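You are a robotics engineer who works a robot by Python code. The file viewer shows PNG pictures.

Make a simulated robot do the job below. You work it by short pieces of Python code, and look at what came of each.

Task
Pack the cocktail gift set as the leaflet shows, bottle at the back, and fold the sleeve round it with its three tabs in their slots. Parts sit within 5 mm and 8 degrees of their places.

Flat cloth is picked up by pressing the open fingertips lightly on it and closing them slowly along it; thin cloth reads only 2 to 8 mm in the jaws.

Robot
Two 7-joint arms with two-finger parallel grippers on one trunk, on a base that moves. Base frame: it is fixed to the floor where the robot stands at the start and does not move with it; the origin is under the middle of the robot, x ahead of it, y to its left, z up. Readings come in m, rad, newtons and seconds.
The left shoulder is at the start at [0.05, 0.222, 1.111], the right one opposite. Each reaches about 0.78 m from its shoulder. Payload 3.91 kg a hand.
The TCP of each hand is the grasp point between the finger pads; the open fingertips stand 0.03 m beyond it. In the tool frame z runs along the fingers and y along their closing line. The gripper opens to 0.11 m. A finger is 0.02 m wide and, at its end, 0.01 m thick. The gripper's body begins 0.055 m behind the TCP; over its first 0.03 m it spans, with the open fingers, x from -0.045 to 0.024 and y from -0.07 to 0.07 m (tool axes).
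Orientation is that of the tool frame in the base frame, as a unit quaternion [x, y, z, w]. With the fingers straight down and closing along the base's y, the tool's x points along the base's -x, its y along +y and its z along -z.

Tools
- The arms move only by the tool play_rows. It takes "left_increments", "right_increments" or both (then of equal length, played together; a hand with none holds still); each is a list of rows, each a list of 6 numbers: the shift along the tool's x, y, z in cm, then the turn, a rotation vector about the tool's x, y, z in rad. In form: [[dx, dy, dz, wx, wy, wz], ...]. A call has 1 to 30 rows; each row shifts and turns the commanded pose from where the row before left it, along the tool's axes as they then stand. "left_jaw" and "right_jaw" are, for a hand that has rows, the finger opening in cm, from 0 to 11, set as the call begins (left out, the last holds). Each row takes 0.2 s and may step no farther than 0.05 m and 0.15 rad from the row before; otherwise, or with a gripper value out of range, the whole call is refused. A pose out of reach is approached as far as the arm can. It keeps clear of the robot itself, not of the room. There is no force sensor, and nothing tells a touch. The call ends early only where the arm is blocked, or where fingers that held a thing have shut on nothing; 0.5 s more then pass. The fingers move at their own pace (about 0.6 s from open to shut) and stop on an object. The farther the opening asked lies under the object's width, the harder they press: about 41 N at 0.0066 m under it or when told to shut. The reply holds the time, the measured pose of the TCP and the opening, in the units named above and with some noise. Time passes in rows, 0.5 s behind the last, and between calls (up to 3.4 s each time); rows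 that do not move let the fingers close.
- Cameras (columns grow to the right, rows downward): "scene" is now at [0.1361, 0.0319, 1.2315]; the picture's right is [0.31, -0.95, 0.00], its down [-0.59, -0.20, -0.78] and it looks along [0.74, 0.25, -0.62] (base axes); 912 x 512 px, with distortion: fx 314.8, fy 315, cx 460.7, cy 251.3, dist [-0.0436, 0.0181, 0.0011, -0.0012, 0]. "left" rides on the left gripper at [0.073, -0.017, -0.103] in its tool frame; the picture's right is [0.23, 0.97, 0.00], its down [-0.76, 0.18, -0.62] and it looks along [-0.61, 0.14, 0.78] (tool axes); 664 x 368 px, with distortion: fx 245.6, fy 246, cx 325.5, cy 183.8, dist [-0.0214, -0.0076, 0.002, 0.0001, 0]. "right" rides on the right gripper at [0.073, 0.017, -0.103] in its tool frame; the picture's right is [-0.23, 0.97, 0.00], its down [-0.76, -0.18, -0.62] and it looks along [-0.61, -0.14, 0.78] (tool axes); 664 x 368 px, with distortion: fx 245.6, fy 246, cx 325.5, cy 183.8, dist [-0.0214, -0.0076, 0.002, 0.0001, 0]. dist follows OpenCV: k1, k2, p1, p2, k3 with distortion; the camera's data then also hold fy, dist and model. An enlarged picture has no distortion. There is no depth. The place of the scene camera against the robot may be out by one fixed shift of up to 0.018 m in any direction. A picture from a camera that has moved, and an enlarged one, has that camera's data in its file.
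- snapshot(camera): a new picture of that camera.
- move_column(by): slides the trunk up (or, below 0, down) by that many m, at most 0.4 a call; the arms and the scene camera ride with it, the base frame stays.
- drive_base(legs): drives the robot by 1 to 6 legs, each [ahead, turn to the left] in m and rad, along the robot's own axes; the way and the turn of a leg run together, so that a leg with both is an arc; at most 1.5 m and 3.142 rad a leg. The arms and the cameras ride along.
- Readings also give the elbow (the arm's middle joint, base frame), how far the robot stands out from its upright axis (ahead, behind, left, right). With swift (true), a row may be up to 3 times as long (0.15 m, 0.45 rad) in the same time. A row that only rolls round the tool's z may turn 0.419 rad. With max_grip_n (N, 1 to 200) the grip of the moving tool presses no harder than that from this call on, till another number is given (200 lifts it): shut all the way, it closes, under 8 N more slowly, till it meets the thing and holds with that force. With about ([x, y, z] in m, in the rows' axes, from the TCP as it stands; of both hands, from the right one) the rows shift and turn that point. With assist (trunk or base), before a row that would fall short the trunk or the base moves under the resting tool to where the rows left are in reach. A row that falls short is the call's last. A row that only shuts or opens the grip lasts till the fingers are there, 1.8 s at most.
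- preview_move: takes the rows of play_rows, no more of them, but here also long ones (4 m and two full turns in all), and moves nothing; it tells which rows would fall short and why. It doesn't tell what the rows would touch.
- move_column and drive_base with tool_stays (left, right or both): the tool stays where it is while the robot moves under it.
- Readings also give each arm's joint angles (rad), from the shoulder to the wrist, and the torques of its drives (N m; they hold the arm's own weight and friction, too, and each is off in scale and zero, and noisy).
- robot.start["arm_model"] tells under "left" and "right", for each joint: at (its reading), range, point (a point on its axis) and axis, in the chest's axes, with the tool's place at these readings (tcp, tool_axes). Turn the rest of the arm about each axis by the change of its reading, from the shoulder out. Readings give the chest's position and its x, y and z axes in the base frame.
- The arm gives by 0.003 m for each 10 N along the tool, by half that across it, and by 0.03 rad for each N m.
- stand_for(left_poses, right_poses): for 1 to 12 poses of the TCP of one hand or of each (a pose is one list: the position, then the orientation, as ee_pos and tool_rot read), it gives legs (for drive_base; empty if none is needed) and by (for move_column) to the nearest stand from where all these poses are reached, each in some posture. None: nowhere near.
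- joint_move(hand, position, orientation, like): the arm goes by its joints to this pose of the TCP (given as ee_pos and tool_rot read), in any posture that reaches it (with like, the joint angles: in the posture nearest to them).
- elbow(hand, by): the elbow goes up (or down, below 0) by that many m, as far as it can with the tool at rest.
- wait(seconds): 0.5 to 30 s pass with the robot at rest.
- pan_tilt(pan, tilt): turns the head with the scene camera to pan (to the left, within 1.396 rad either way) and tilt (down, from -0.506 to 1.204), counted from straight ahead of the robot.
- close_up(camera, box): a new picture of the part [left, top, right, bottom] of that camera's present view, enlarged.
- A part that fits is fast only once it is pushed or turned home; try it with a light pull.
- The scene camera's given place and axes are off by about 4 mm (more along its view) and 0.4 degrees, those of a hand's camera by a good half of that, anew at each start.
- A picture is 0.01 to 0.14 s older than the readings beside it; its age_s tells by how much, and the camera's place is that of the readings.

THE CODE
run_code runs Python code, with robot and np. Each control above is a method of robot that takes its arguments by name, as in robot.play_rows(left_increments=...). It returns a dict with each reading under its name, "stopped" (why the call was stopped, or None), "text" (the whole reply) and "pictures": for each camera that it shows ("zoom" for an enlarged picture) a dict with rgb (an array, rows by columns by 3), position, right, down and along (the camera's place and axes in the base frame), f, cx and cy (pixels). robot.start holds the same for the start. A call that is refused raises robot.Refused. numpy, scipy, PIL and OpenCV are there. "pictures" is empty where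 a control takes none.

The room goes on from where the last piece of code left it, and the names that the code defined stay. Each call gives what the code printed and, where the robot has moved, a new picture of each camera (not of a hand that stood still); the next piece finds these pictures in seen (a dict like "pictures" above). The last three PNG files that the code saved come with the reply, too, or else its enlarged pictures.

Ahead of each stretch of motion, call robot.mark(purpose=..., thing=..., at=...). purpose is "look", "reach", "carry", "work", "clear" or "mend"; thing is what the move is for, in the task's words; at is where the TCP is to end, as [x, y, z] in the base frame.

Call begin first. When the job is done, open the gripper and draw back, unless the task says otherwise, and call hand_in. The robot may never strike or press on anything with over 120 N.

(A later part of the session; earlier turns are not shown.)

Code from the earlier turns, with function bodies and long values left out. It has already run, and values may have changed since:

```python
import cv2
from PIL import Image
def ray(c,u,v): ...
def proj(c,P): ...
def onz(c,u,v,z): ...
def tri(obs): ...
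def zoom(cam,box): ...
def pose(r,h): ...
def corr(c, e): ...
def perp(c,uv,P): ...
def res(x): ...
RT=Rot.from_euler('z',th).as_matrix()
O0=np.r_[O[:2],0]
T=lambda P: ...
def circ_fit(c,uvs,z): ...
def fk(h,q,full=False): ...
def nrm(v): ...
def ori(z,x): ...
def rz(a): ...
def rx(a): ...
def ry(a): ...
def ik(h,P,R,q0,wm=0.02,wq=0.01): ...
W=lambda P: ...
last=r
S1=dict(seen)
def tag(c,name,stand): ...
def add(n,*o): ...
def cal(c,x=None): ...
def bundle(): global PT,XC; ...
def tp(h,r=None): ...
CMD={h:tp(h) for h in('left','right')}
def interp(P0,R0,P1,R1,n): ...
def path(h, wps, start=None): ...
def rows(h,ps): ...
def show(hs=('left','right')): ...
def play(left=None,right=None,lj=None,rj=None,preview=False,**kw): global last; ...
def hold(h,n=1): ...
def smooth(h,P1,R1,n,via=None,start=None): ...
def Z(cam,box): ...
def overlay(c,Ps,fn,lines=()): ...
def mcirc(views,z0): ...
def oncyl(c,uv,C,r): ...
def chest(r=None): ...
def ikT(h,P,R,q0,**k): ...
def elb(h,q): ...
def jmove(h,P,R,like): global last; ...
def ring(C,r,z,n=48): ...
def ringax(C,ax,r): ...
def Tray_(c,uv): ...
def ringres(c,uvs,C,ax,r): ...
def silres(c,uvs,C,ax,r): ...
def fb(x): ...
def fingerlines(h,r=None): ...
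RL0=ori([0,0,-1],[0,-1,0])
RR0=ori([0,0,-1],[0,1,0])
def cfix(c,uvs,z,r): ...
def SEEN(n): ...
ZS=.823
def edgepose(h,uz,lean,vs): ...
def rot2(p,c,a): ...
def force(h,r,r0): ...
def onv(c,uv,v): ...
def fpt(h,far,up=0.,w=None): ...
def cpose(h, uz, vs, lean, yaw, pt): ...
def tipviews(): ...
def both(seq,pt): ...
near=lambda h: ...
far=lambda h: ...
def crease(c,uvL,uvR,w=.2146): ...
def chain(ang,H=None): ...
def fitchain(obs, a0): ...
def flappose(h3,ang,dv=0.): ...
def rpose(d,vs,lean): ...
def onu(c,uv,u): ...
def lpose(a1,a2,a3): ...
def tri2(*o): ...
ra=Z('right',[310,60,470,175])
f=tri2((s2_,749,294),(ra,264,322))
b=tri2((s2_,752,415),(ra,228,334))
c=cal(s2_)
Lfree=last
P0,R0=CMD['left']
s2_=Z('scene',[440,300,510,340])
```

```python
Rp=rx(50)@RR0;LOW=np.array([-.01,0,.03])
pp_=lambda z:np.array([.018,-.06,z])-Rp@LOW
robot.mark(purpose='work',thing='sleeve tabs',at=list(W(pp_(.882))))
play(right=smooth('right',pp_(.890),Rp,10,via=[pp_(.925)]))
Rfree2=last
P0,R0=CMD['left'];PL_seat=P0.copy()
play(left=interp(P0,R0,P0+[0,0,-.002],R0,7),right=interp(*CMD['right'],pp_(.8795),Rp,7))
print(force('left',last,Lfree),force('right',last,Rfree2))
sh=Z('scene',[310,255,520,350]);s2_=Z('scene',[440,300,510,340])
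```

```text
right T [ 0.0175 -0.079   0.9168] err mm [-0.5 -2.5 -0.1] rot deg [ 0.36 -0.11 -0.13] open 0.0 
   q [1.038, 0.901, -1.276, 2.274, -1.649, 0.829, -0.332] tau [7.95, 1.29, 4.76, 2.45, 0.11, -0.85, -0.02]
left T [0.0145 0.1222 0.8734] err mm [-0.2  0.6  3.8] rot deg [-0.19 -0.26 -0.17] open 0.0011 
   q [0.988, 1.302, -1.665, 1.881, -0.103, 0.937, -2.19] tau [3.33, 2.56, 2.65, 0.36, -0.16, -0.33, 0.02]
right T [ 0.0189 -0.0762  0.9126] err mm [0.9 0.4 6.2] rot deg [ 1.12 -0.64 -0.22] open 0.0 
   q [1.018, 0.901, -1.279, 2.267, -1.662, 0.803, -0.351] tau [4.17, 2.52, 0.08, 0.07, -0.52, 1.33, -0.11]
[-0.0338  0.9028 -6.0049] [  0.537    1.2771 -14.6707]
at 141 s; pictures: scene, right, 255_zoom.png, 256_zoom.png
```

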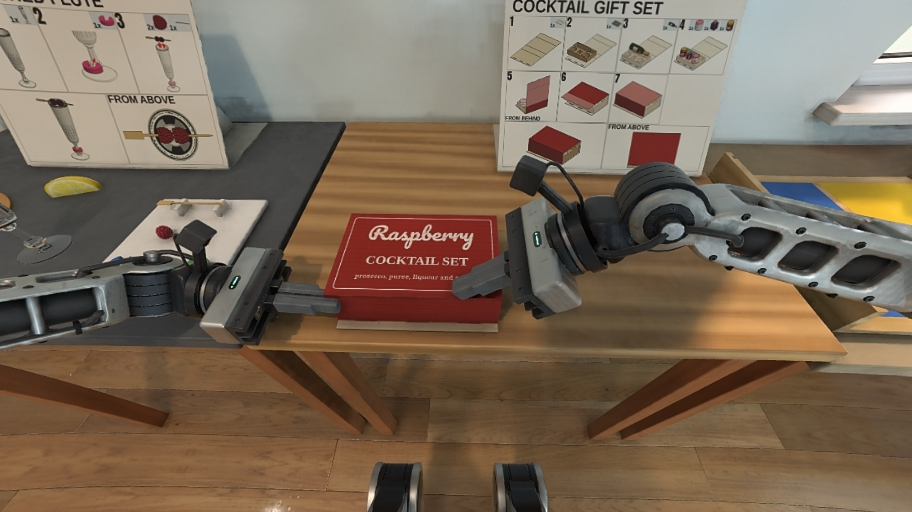

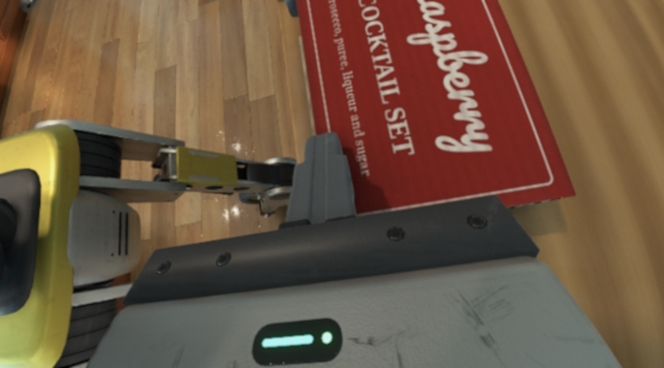

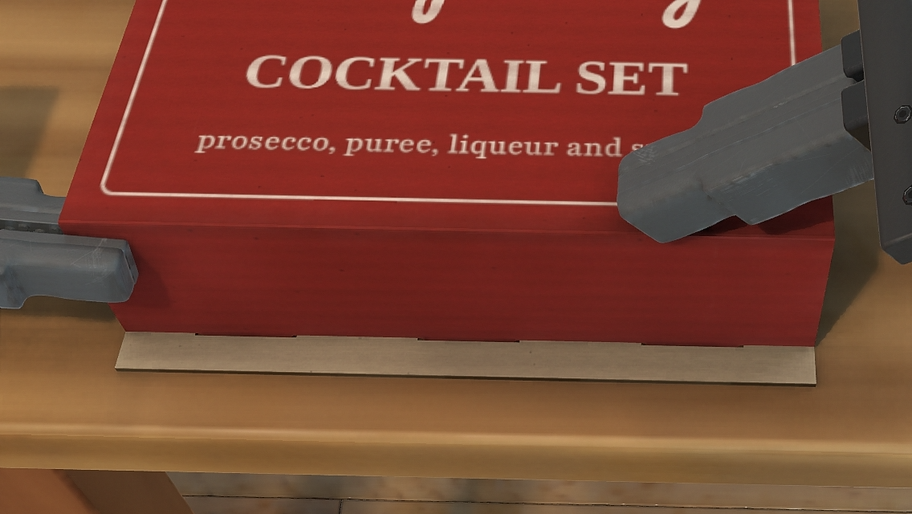

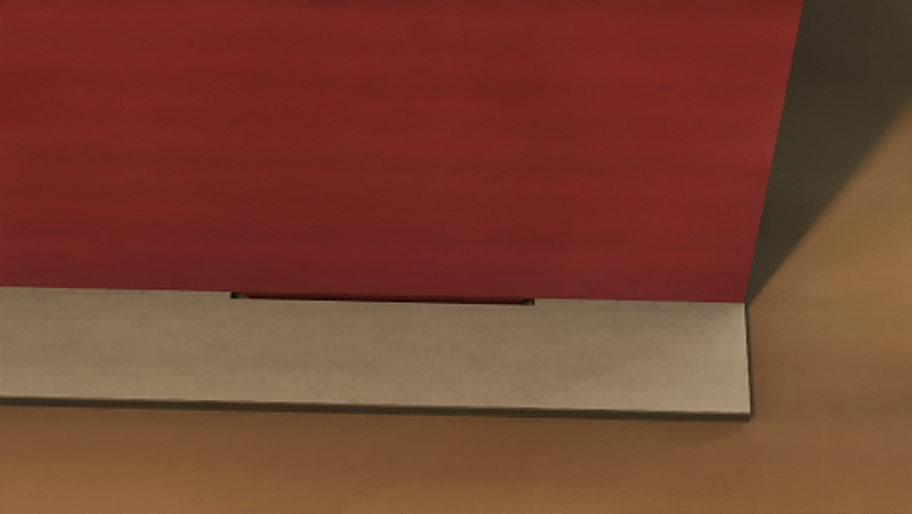

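```python
robot.mark(purpose='clear',thing='sleeve',at=list(W([-.01,-.18,.96])))
P0,R0=CMD['left']
play(right=smooth('right',[-.015,-.175,.955],Rp,10,via=[pp_(.93)]),left=interp(P0,R0,np.r_[P0[:2],.873],R0,4))
robot.mark(purpose='work',thing='sleeve tabs',at=list(W(np.r_[P0[:2],.8765])))
s0_=Z('scene',[328,300,398,340])
play(left=path('left',[(np.r_[P0[:2],.8766],None,.0009)]))
print(force('left',last,Lfree))
s1_=Z('scene',[328,300,398,340]);s2_=Z('scene',[440,300,510,340])
```

```text
left T [0.0149 0.1223 0.8737] err mm [0.2 0.7 0.7] rot deg [-0.11 -0.11 -0.1 ] open 0.0011 
   q [0.988, 1.304, -1.665, 1.883, -0.103, 0.935, -2.187] tau [5.64, 2.96, 4.78, 1.78, 0.82, -0.03, 0.11]
right T [-0.0145 -0.1746  0.9554] err mm [0.5 0.4 0.4] rot deg [ 0.31 -0.21 -0.08] open 0.0 
   q [0.986, 1.351, -1.103, 2.438, -1.22, 0.845, -0.686] tau [5.63, 2.32, 4.18, 1.14, 0.37, -0.58, -0.07]
left T [0.0156 0.121  0.8763] err mm [ 0.9 -0.6 -0.3] rot deg [-0.07  0.12 -0.08] open 0.0011 
   q [0.995, 1.309, -1.662, 1.89, -0.105, 0.935, -2.175] tau [4.8, 3.43, 4.39, 2.63, 0.65, 0.44, -0.1]
[-0.438   0.4127  0.0188]
at 145 s; pictures: scene, right, left, 259_zoom.png, 261_zoom.png, 262_zoom.png
```

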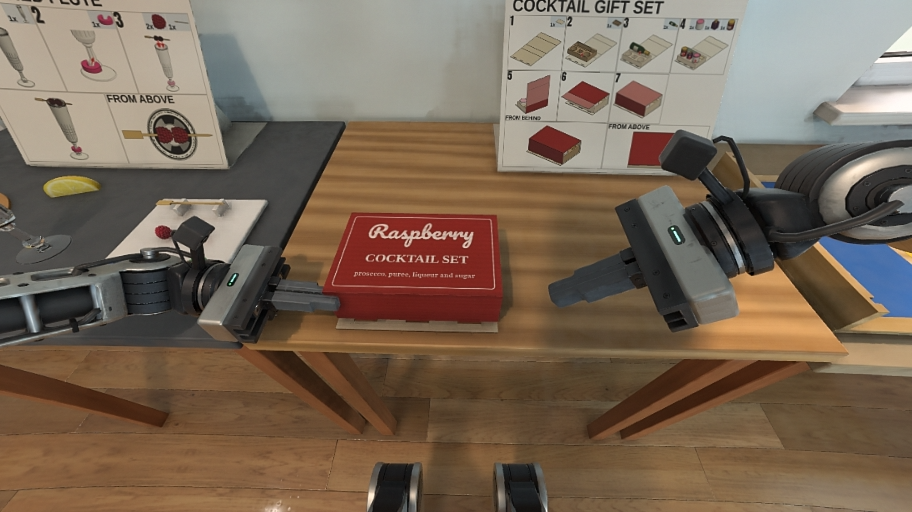

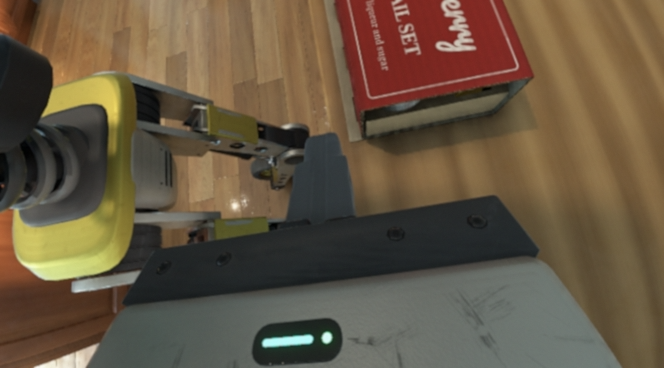

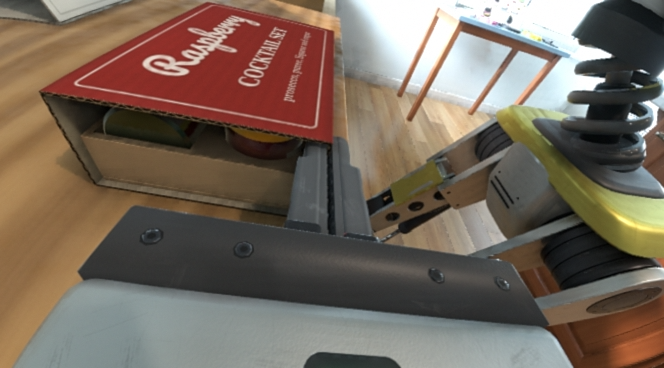

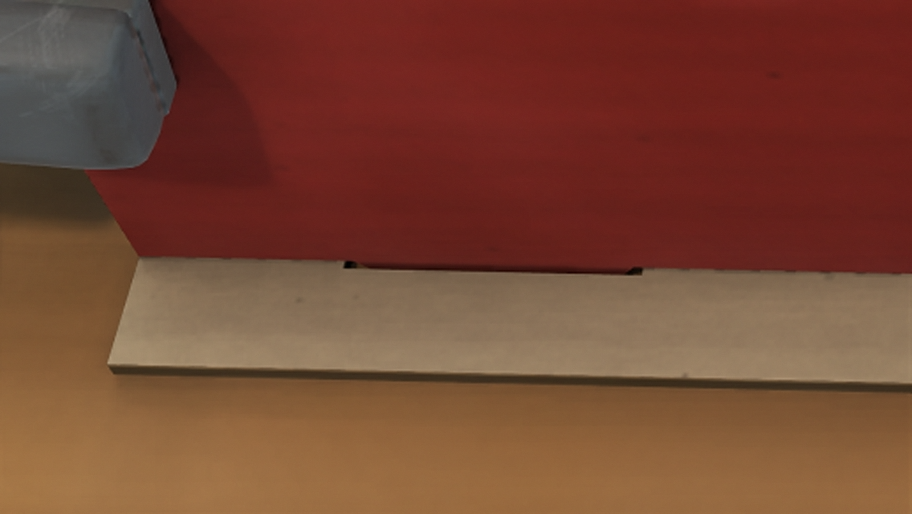

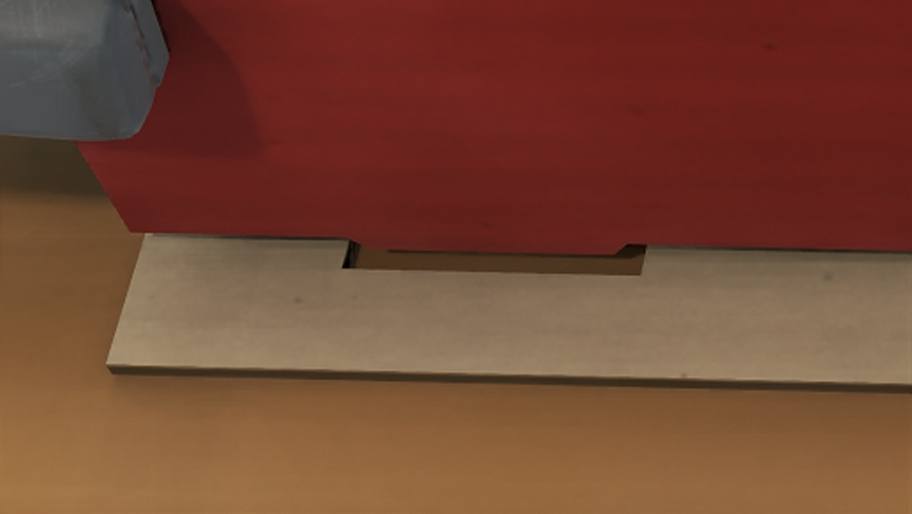

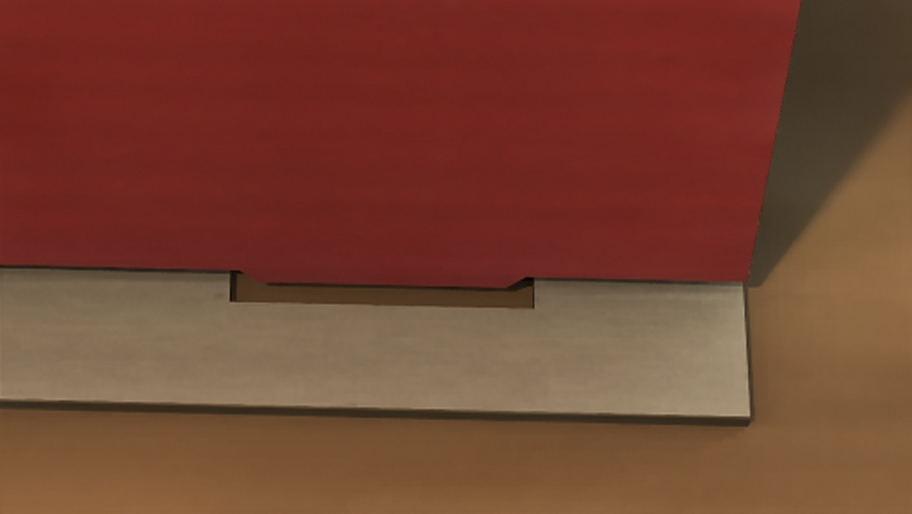

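```python
now=Z('scene',[320,205,520,340]);full=tag(dict(robot.snapshot(camera='scene')['pictures']['scene']),'scene',1)
def rect(c,u0,u1,v0,v1,z,res=.00025):
    us=np.arange(u1,u0,-res);vs=np.arange(v1,v0,-res);U,V=np.meshgrid(us,vs,indexing='ij')
    P=np.stack([U,V,np.full_like(U,z)],-1).reshape(-1,3)@RT.T+O0;q=proj(cal(c),P).reshape(*U.shape,2).astype(np.float32)
    return cv2.remap(c['rgb'],q[...,0],q[...,1],cv2.INTER_CUBIC)
def shift(a,b):
    g=lambda x:cv2.GaussianBlur(cv2.cvtColor(x,cv2.COLOR_RGB2GRAY).astype(np.float32),(0,0),1.5)
    M=np.eye(2,3,dtype=np.float32);cc,M=cv2.findTransformECC(g(a),g(b),M,cv2.MOTION_TRANSLATION,(3,200,1e-6));return round(cc,3),(-M[::-1,2]*.25).round(2)
for nme,bx in dict(lipL=(-.008,.008,.095,.12,.823),lipR=(-.008,.008,-.12,-.095,.823),leafL=(.33,.40,-.17,-.112,.82),tableBL=(.5,.6,.2,.28,.82),tabR=(-.04,.02,-.58,-.52,.82)).items():
    try: print(nme,shift(rect(S1['scene'],*bx),rect(full,*bx)))
    except Exception as e: print(nme,'fail')
ra=Z('right',[335,45,545,160]);la=Z('left',[20,60,340,238])
```

```text
lipL (0.914, array([1.17, 0.86], dtype=float32))
lipR (0.919, array([1.09, 0.71], dtype=float32))
leafL (0.993, array([-0.23,  0.1 ], dtype=float32))
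tableBL (0.992, array([0.23, 0.26], dtype=float32))
tabR (0.975, array([-0.2 ,  0.15], dtype=float32))
at 145 s; pictures: 264_zoom.png, 266_zoom.png, 267_zoom.png
```

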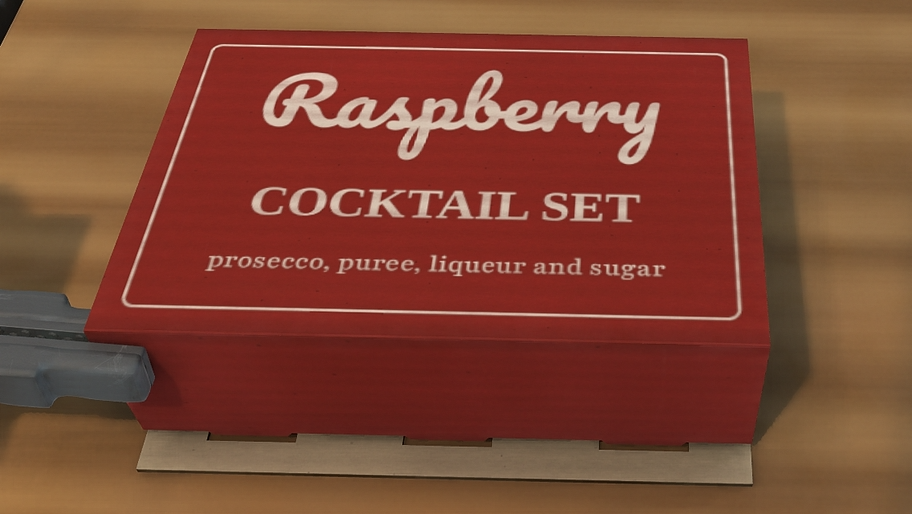

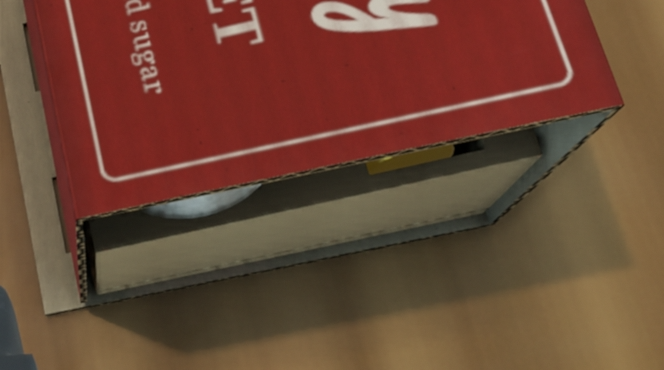

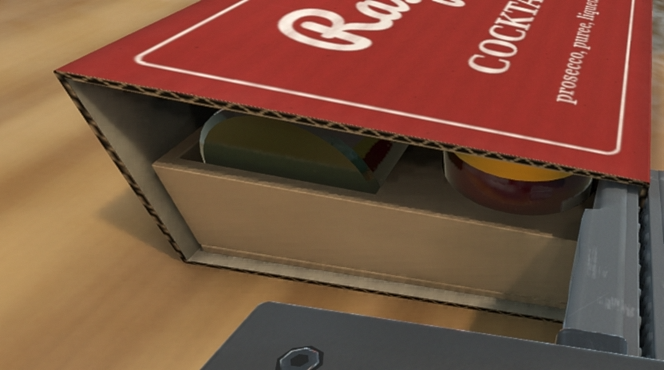

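```python
for nme,a,b in (('top back',(747,39),(623,105)),('top front',(770,348),(75,219)),('flap end',(753,443),(79,303)),('lip',(752,483.5),(46,313))):
    print(nme,tri2((now,*a),(ra,*b)),onv(ra,b,-.1063))
print('bottom back',onv(ra,(493,224),-.1063),T(onz(cal(ra),493,224,.821)))
print('left cam',[onv(la,uv,.1085) for uv in [(55,71),(184,263),(648,184)]],'tray',[onv(la,uv,.1045) for uv in [(153,163),(203,249)]])
```

```text
top back (array([ 0.1531, -0.107 ,  0.8875]), [1.2, 1.2]) [0.1538 0.8847]
top front (array([ 0.0128, -0.1068,  0.8912]), [0.8, 0.8]) [0.0124 0.8891]
flap end (array([ 0.0118, -0.1069,  0.83  ]), [0.7, 0.7]) [0.0114 0.827 ]
lip (array([-0.0005, -0.1062,  0.8246]), [0.4, 0.4]) [-0.0008  0.824 ]
bottom back [0.1527 0.8208] [ 0.1526 -0.1064  0.821 ]
left cam [array([0.1569, 0.8855]), array([0.1564, 0.8197]), array([0.0152, 0.888 ])] tray [array([0.1512, 0.8583]), array([0.1517, 0.8236])]
at 145 s; pictures: none, as the robot has not moved
```

```python
robot.mark(purpose='work',thing='sleeve tabs',at=list(W(PL_seat)))
P0,R0=CMD['left'];xy=P0[:2]+[-.0003,0]
play(left=path('left',[(np.r_[xy,.885],None,.003),(np.r_[xy,.877],None,.002),(np.r_[xy,.8716],None,.0011)]))
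print(force('left',last,Lfree))
s1_=Z('scene',[328,300,398,340]);s2_=Z('scene',[440,300,510,340]);rb=Z('right',[340,100,390,150])
```

```text
left T [0.0132 0.1227 0.8724] err mm [-1.2  1.   0.8] rot deg [-0.11 -0.1  -0.23] open 0.0011 
   q [0.979, 1.306, -1.656, 1.883, -0.105, 0.937, -2.189] tau [3.94, 3.29, 3.52, 0.89, 0.12, 0.12, 0.01]
[-0.733  2.617 -3.102]
at 147 s; pictures: scene, left, 269_zoom.png, 270_zoom.png, 271_zoom.png
```

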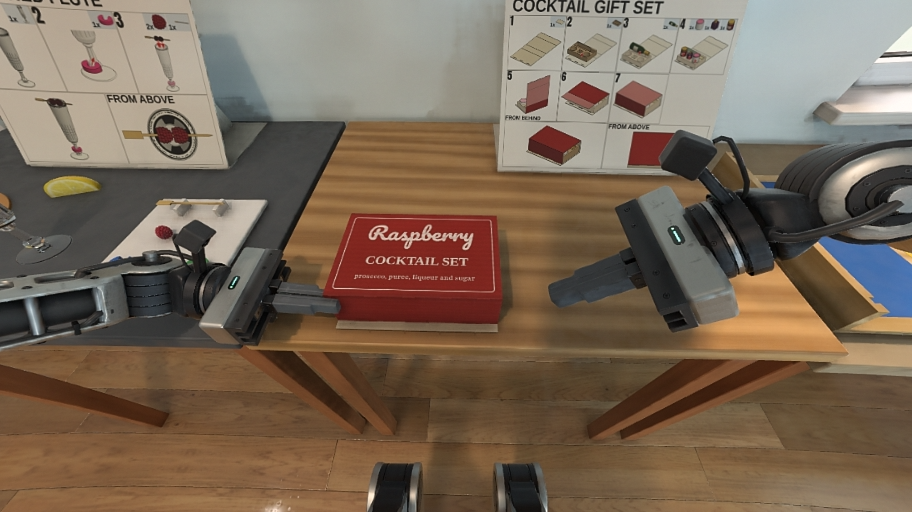

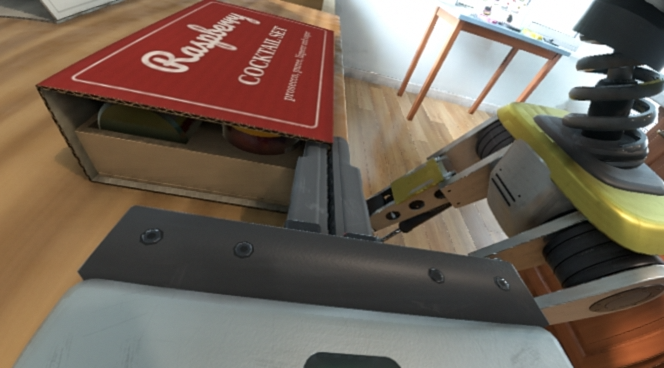

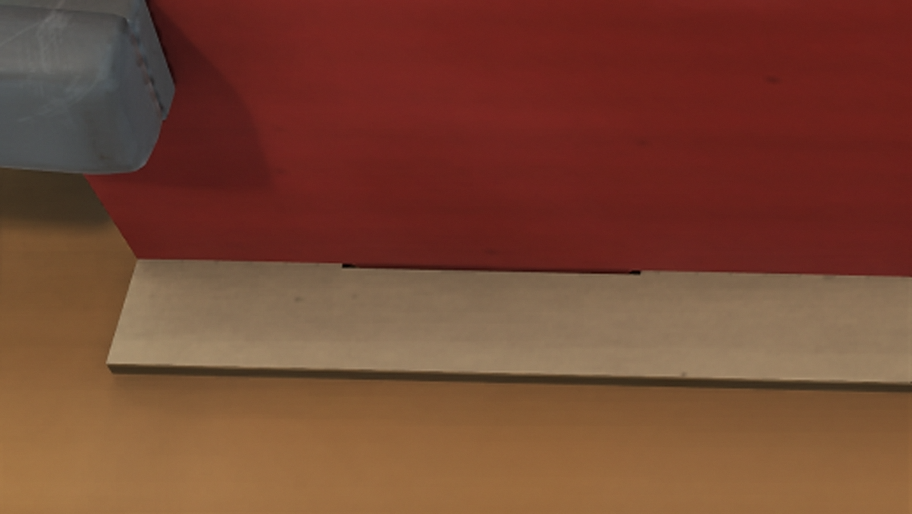

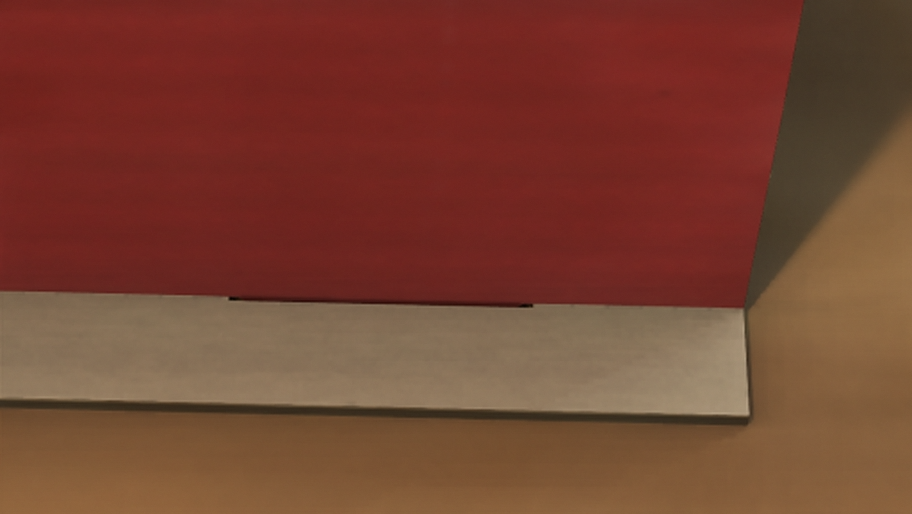

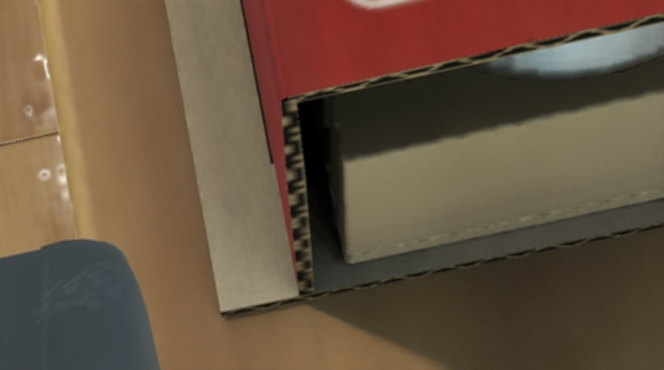

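```python
pp_=lambda z:np.array([.017,-.012,z])-Rp@LOW
robot.mark(purpose='work',thing='sleeve tabs',at=list(W(pp_(.882))))
p=smooth('right',pp_(.890),Rp,11,via=[pp_(.935)])
p+=interp(*p[-1],pp_(.8755),Rp,8)
P0,R0=CMD['left']
play(right=p,left=hold('left',11)+interp(P0,R0,P0+[0,0,-.001],R0,8))
print(force('left',last,Lfree),force('right',last,Rfree2))
sp1=Z('scene',[328,300,398,340]);sp2=Z('scene',[440,300,510,340])
```

```text
left T [0.0132 0.1227 0.8723] err mm [-1.2  1.   1.7] rot deg [-0.08 -0.29 -0.06] open 0.0011 
   q [0.976, 1.302, -1.655, 1.88, -0.103, 0.937, -2.19] tau [3.58, 3.72, 2.03, 1.11, -0.61, -0.06, 0.08]
right T [ 0.0174 -0.0292  0.912 ] err mm [ 0.4 -0.7  9.6] rot deg [ 1.81 -0.71 -0.09] open 0.0 
   q [1.037, 0.721, -1.316, 2.22, -1.822, 0.822, -0.182] tau [3.59, 3.48, -1.96, -0.51, -0.38, 2.32, -0.14]
[-2.4215  1.9546 -6.7365] [  0.251    0.2334 -18.6889]
at 151 s; pictures: scene, right, 274_zoom.png, 275_zoom.png
```

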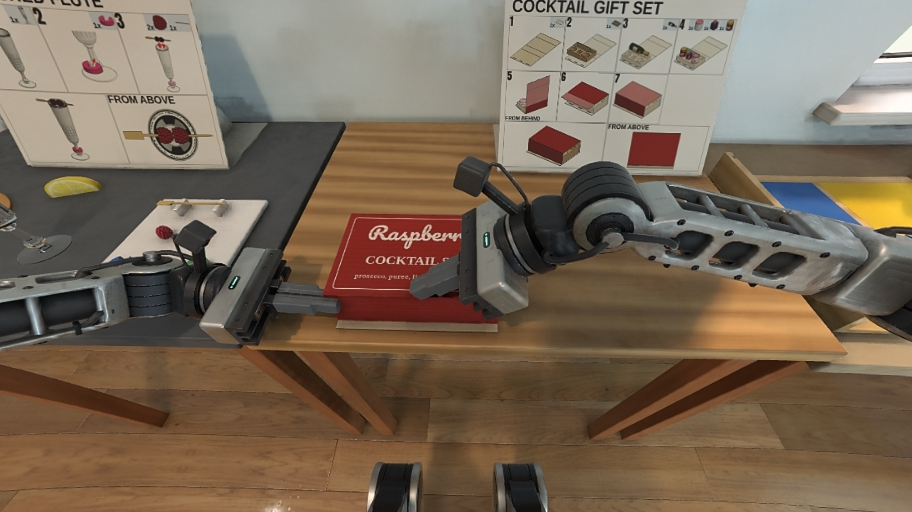

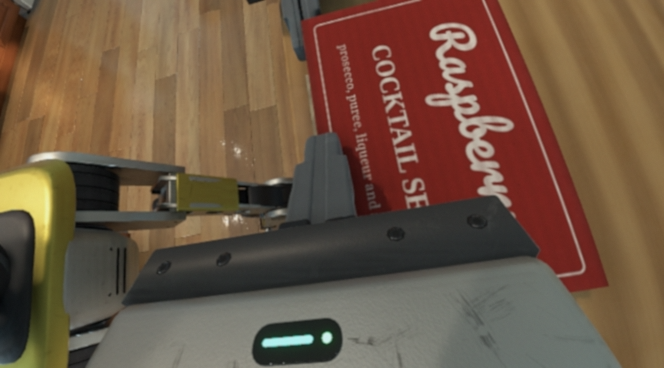

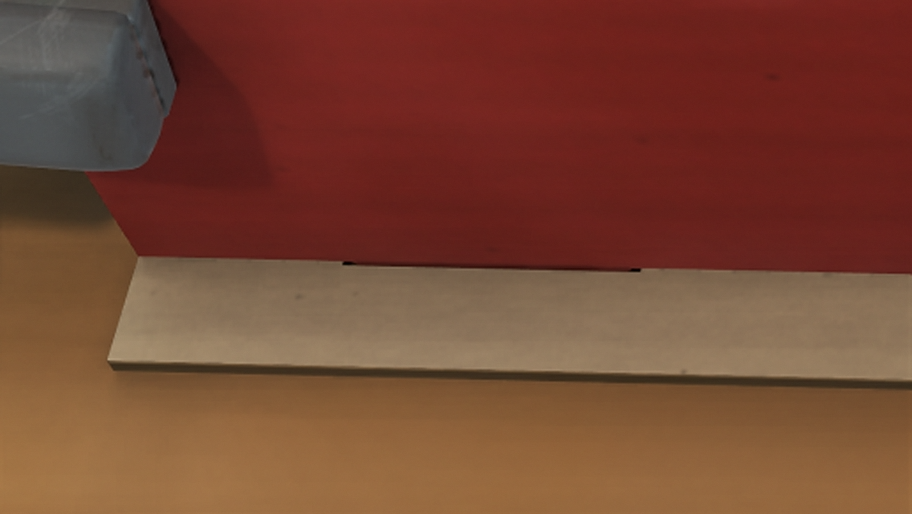

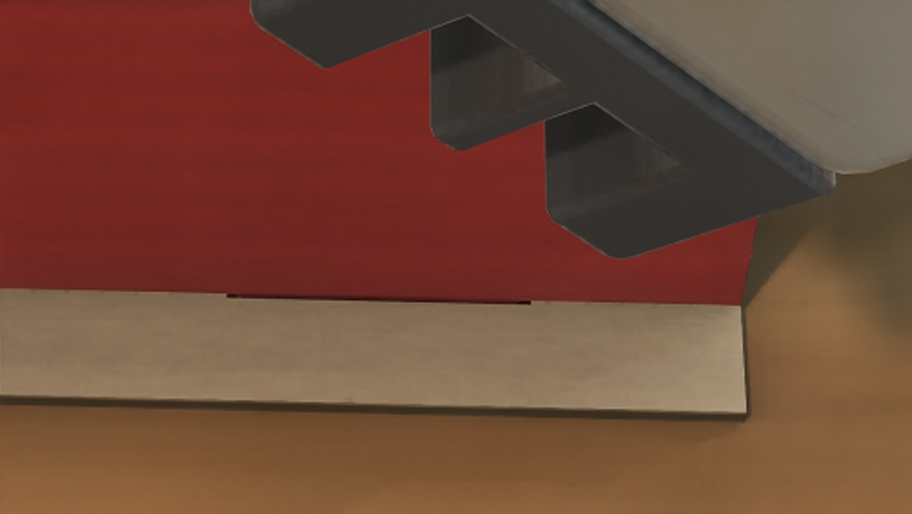

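```python
robot.mark(purpose='clear',thing='sleeve',at=list(W([-.02,-.185,.93])))
P0,R0=CMD['left']
play(right=smooth('right',[-.02,-.185,.93],rx(66)@RR0,13,via=[pp_(.94),[-.01,-.15,.95]]),left=interp(P0,R0,np.r_[P0[:2],.8722],R0,4))
s0_=Z('scene',[328,300,398,340]);rb0=Z('right',[345,105,405,165])
robot.mark(purpose='work',thing='sleeve tabs',at=list(W(np.r_[P0[:2],.8739])))
play(left=path('left',[(np.r_[P0[:2],.8739],None,.0006)]))
print(force('left',last,Lfree))
s1_=Z('scene',[328,300,398,340]);rb1=Z('right',[345,105,405,165])
def quad(a,b,c,d,fn='a.png'):
    f=lambda x:cv2.resize(x['rgb'],(664,372));Image.fromarray(np.vstack([np.hstack([f(a),f(b)]),np.hstack([f(c),f(d)])])).save(fn)
quad(s0_,rb0,s1_,rb1)
```

```text
left T [0.0132 0.1227 0.8723] err mm [-1.2  1.   0.1] rot deg [-0.29 -0.15  0.06] open 0.0011 
   q [0.976, 1.304, -1.655, 1.883, -0.105, 0.937, -2.19] tau [4.34, 3.04, 3.42, 1.57, 0.2, 0.17, 0.06]
right T [-0.0192 -0.1852  0.9287] err mm [ 0.8 -0.2 -1.3] rot deg [ 0.17 -0.02 -0.38] open 0.0 
   q [0.648, 1.445, -1.056, 2.346, -0.778, 0.634, -1.356] tau [4.68, 4.53, 3.97, 2.14, 0.56, -0.27, -0.09]
left T [0.0134 0.1226 0.8728] err mm [-1.   1.  -1.1] rot deg [-0.09 -0.    0.02] open 0.0011 
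   q [0.977, 1.306, -1.653, 1.885, -0.105, 0.935, -2.185] tau [5.45, 3.69, 4.5, 2.96, 0.66, 0.58, 0.01]
[-0.8537  0.6914  0.6723]
at 155 s; pictures: scene, right, a.png
```

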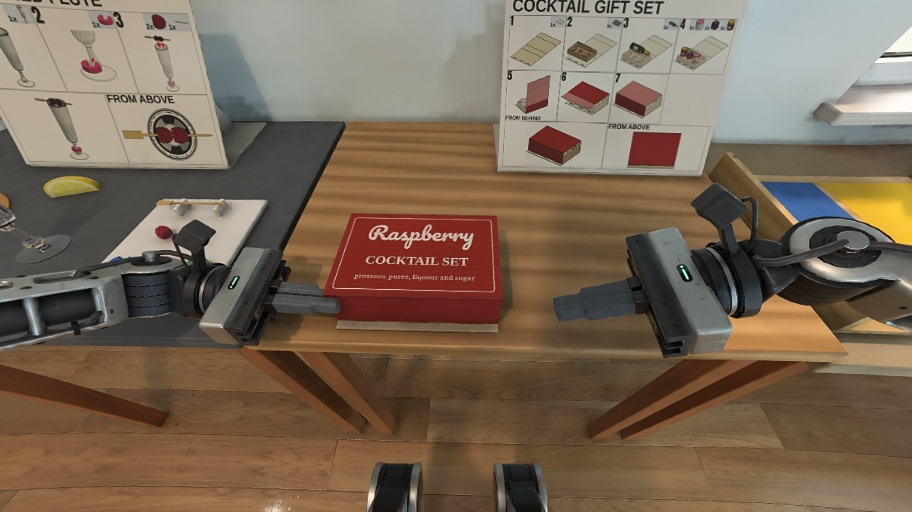

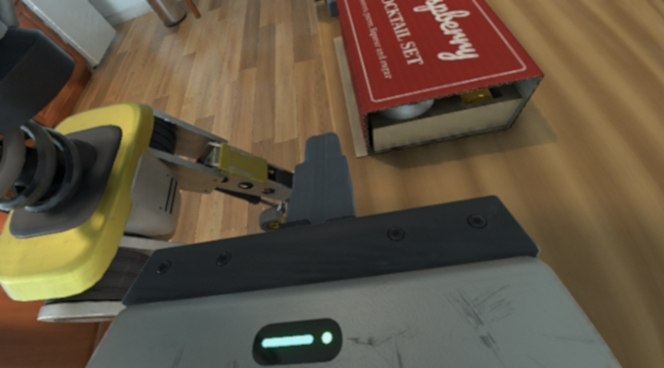

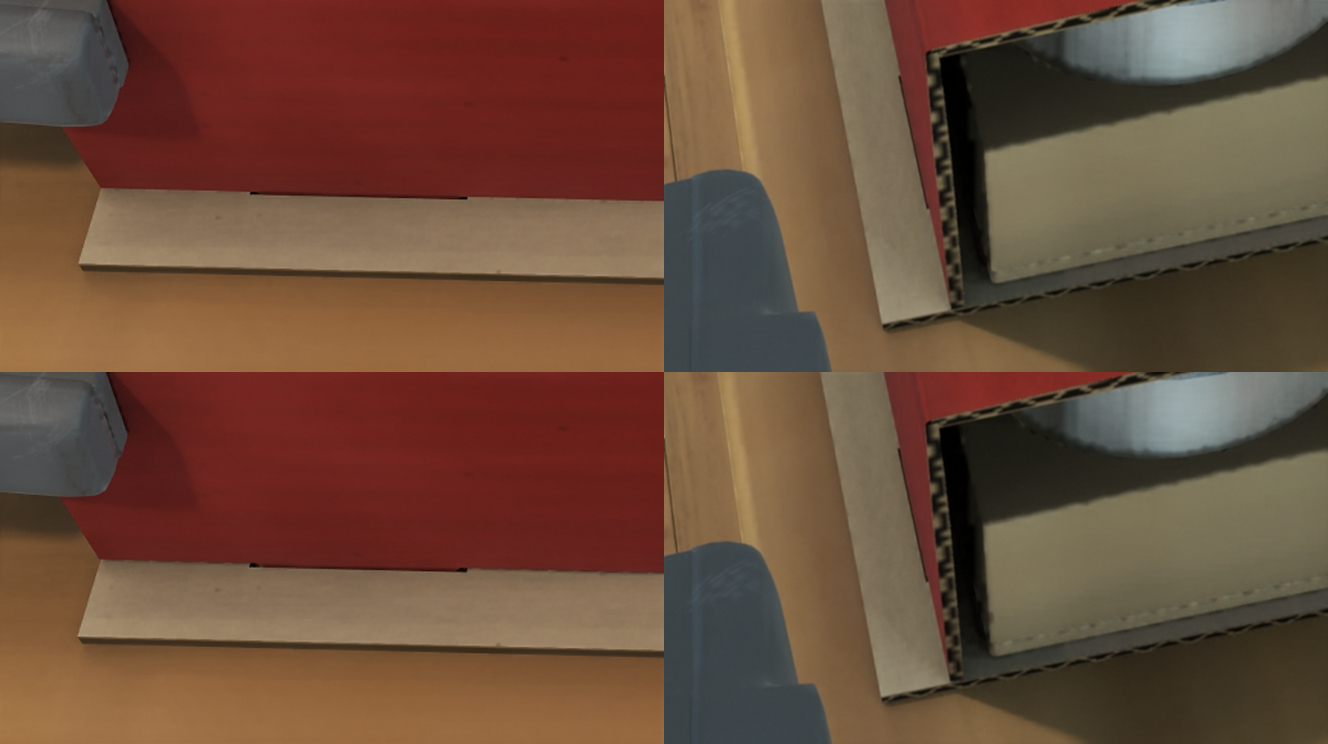

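```python
play(left=path('left',[(np.r_[P0[:2],.8748],None,.0005)]))
print(force('left',last,Lfree))
s2_=Z('scene',[328,300,398,340]);rb2=Z('right',[345,105,405,165])
quad(s0_,rb0,s2_,rb2)
def pshift(a,b,bx):
    g=lambda x:cv2.GaussianBlur(cv2.cvtColor(np.ascontiguousarray(x['rgb'][bx[1]:bx[3],bx[0]:bx[2]]),cv2.COLOR_RGB2GRAY).astype(np.float32),(0,0),1.5)
    M=np.eye(2,3,dtype=np.float32);cc,M=cv2.findTransformECC(g(a),g(b),M,cv2.MOTION_TRANSLATION,(3,200,1e-6));return M[:,2].round(2)
for x in(rb1,rb2):print('top',pshift(rb0,x,(245,20,340,85)),'lip',pshift(rb0,x,(195,290,260,350)))
print(proj(cal(rb0),W([.013,-.107,.887]))-proj(cal(rb0),W([.013,-.107,.886])))
```

```text
left T [0.0153 0.1214 0.8749] err mm [ 0.9 -0.2  0.1] rot deg [-0.07  0.12 -0.08] open 0.0011 
   q [0.979, 1.307, -1.653, 1.887, -0.106, 0.935, -2.18] tau [5.61, 3.33, 4.76, 3.09, 0.72, 0.7, -0.08]
[-0.9996  0.4537  1.2904]
top [-0.27 -1.47] lip [-0.88  1.24]
top [ 1.74 -6.05] lip [-1.1   1.75]
[-0.4857 -5.2625]
at 156 s; pictures: scene, a.png
```

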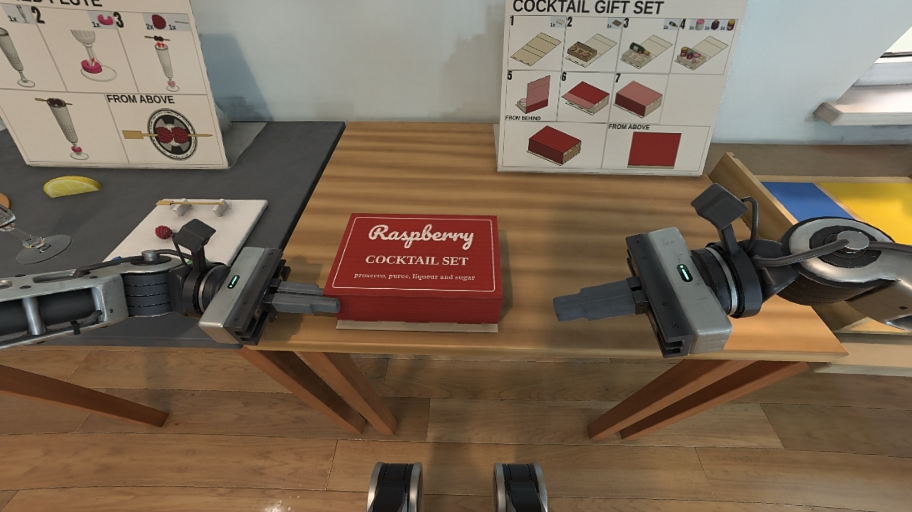

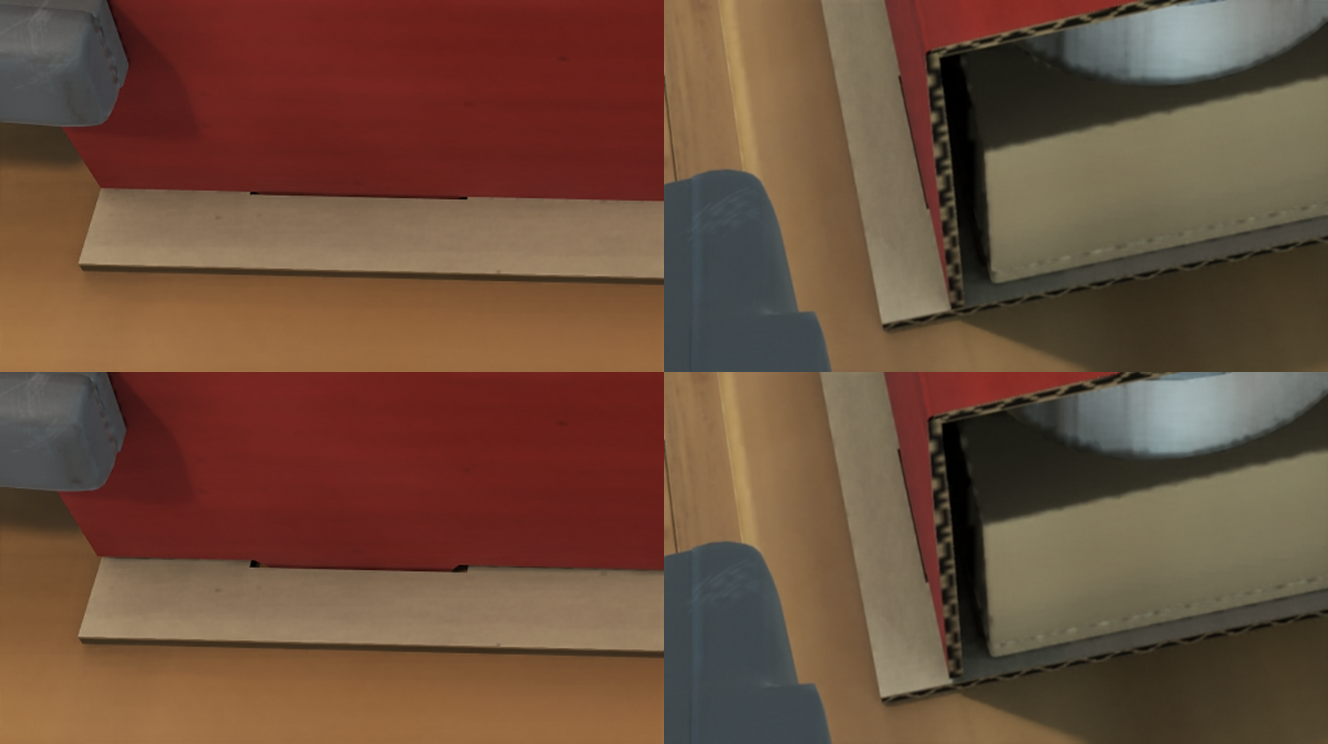

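```python
robot.mark(purpose='work',thing='sleeve tabs',at=list(W(np.r_[P0[:2],.8725])))
play(left=path('left',[(np.r_[P0[:2],.8695],None,.0011)]))
print(force('left',last,Lfree))
robot.mark(purpose='clear',thing='sleeve',at=list(W([P0[0],.2,.9])))
play(left=path('left',[(np.r_[P0[:2],.8722],None,.0014)]))
play(left=hold('left'),lj=1.25)
s2_=Z('scene',[328,300,398,340]);rb2=Z('right',[345,105,405,165])
quad(s0_,rb0,s2_,rb2)
```

```text
left T [0.0134 0.1208 0.873 ] err mm [-1.  -0.8  3.5] rot deg [-0.19 -0.26 -0.17] open 0.0011 
   q [0.972, 1.304, -1.651, 1.881, -0.105, 0.937, -2.19] tau [2.66, 2.5, 1.96, 0.34, -0.57, -0.34, -0.06]
[-1.2678  0.7474 -7.8433]
left T [0.0134 0.1208 0.873 ] err mm [-1.  -0.8  0.8] rot deg [-0.18 -0.16 -0.05] open 0.0011 
   q [0.972, 1.304, -1.649, 1.883, -0.106, 0.937, -2.189] tau [4.1, 3.45, 3.64, 2.28, 0.15, 0.11, 0.13]
left T [0.015  0.1228 0.8716] err mm [ 0.6  1.2 -0.6] rot deg [-0.22 -0.1   0.02] open 0.0124 
   q [0.97, 1.304, -1.649, 1.88, -0.105, 0.939, -2.192] tau [4.61, 3.16, 4.24, 2.53, 0.66, 0.32, 0.09]
at 158 s; pictures: scene, left, a.png
```

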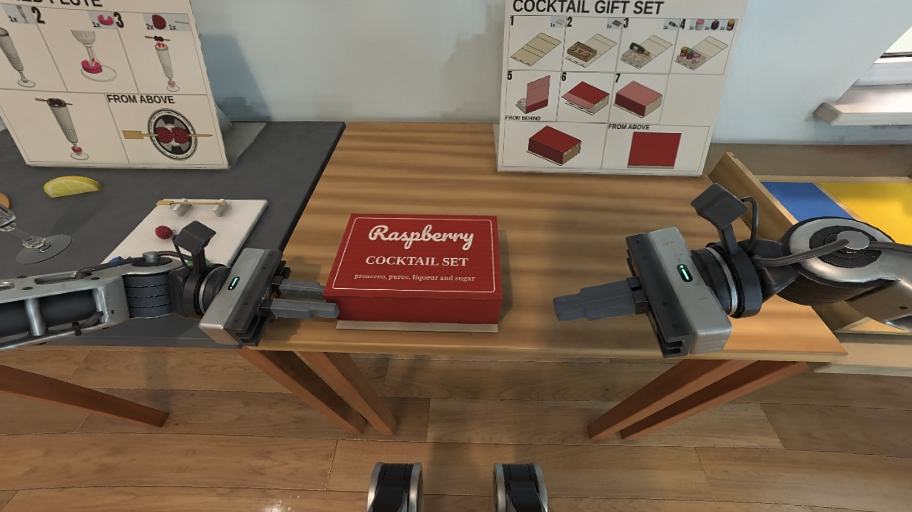

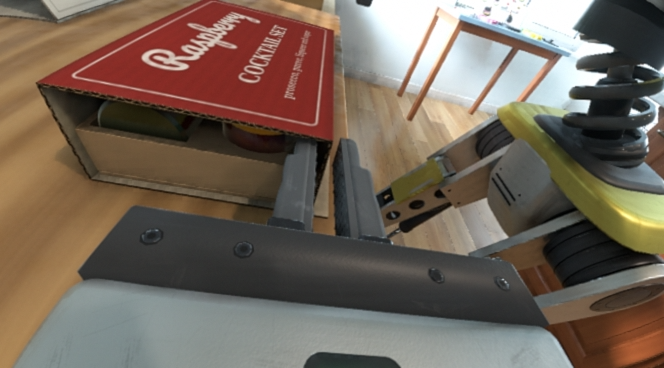

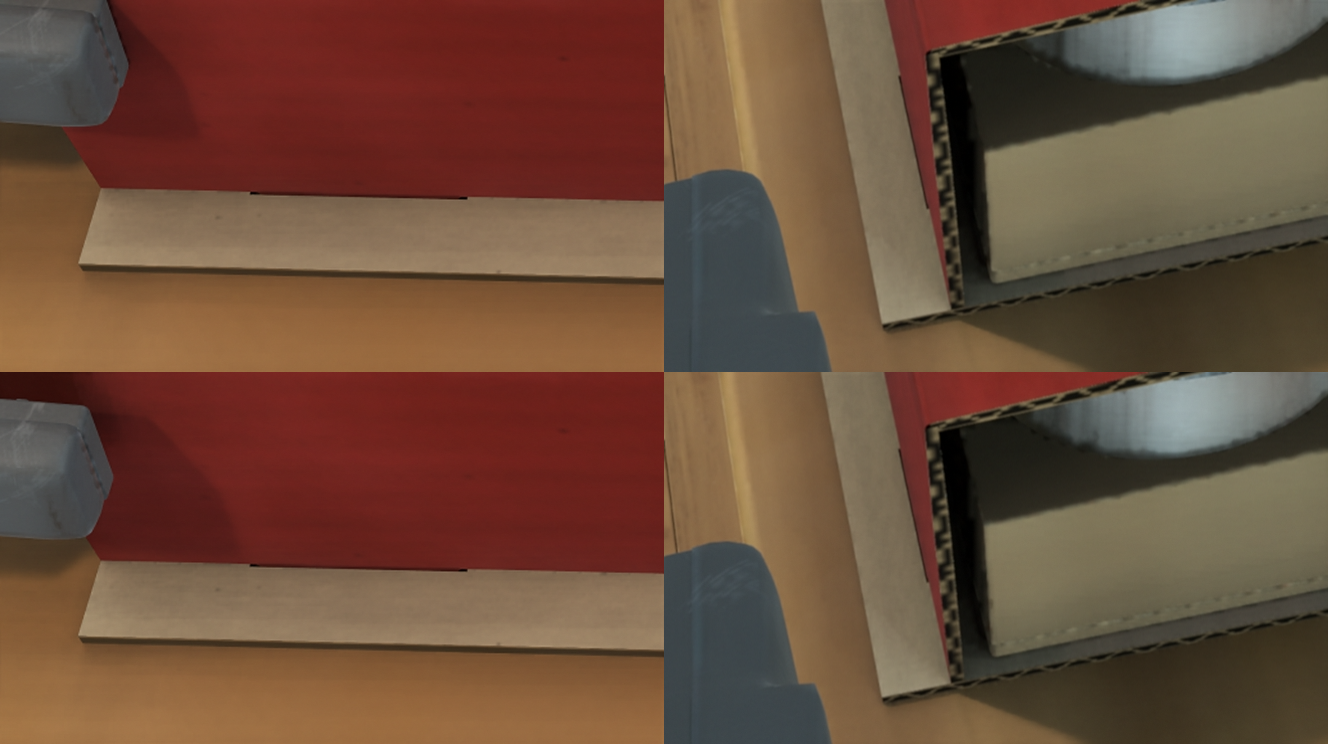

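```python
P0,R0=CMD['left']
robot.mark(purpose='clear',thing='sleeve',at=list(W([.01,.2,.95])))
play(left=path('left',[(P0+[0,.028,.0008],None,.007)]))
la=Z('left',[40,60,360,238]);ra=Z('right',[335,55,565,183])
play(left=smooth('left',[.01,.2,.95],rx(-70)@RL0,8),right=smooth('right',[-.01,-.215,.955],None,8),lj=8,rj=8)
sF=Z('scene',[315,205,525,340])
```

```text
left T [0.0138 0.1502 0.8714] err mm [-0.6  0.6 -1.6] rot deg [-0.29 -0.15  0.06] open 0.0124 
   q [0.962, 1.344, -1.639, 1.829, -0.105, 1.03, -2.199] tau [4.58, 3.84, 4.35, 1.97, 0.85, 0.52, 0.01]
left T [0.0107 0.1993 0.95  ] err mm [ 0.7 -0.7  0. ] rot deg [-0.02  0.17  0.13] open 0.0801 
   q [1.152, 1.593, -1.497, 1.97, -0.368, 1.114, -1.765] tau [3.84, 2.16, 4.88, 1.11, 1.06, 0.15, -0.01]
right T [-0.0102 -0.2162  0.9536] err mm [-0.2 -1.2 -1.4] rot deg [ 0.22 -0.02 -0.08] open 0.0793 
   q [0.672, 1.546, -0.995, 2.307, -0.606, 0.747, -1.452] tau [4.17, 5.71, 4.0, 1.76, 0.71, -0.11, -0.1]
at 162 s; pictures: scene, right, left, 295_zoom.png, 296_zoom.png, 298_zoom.png
```

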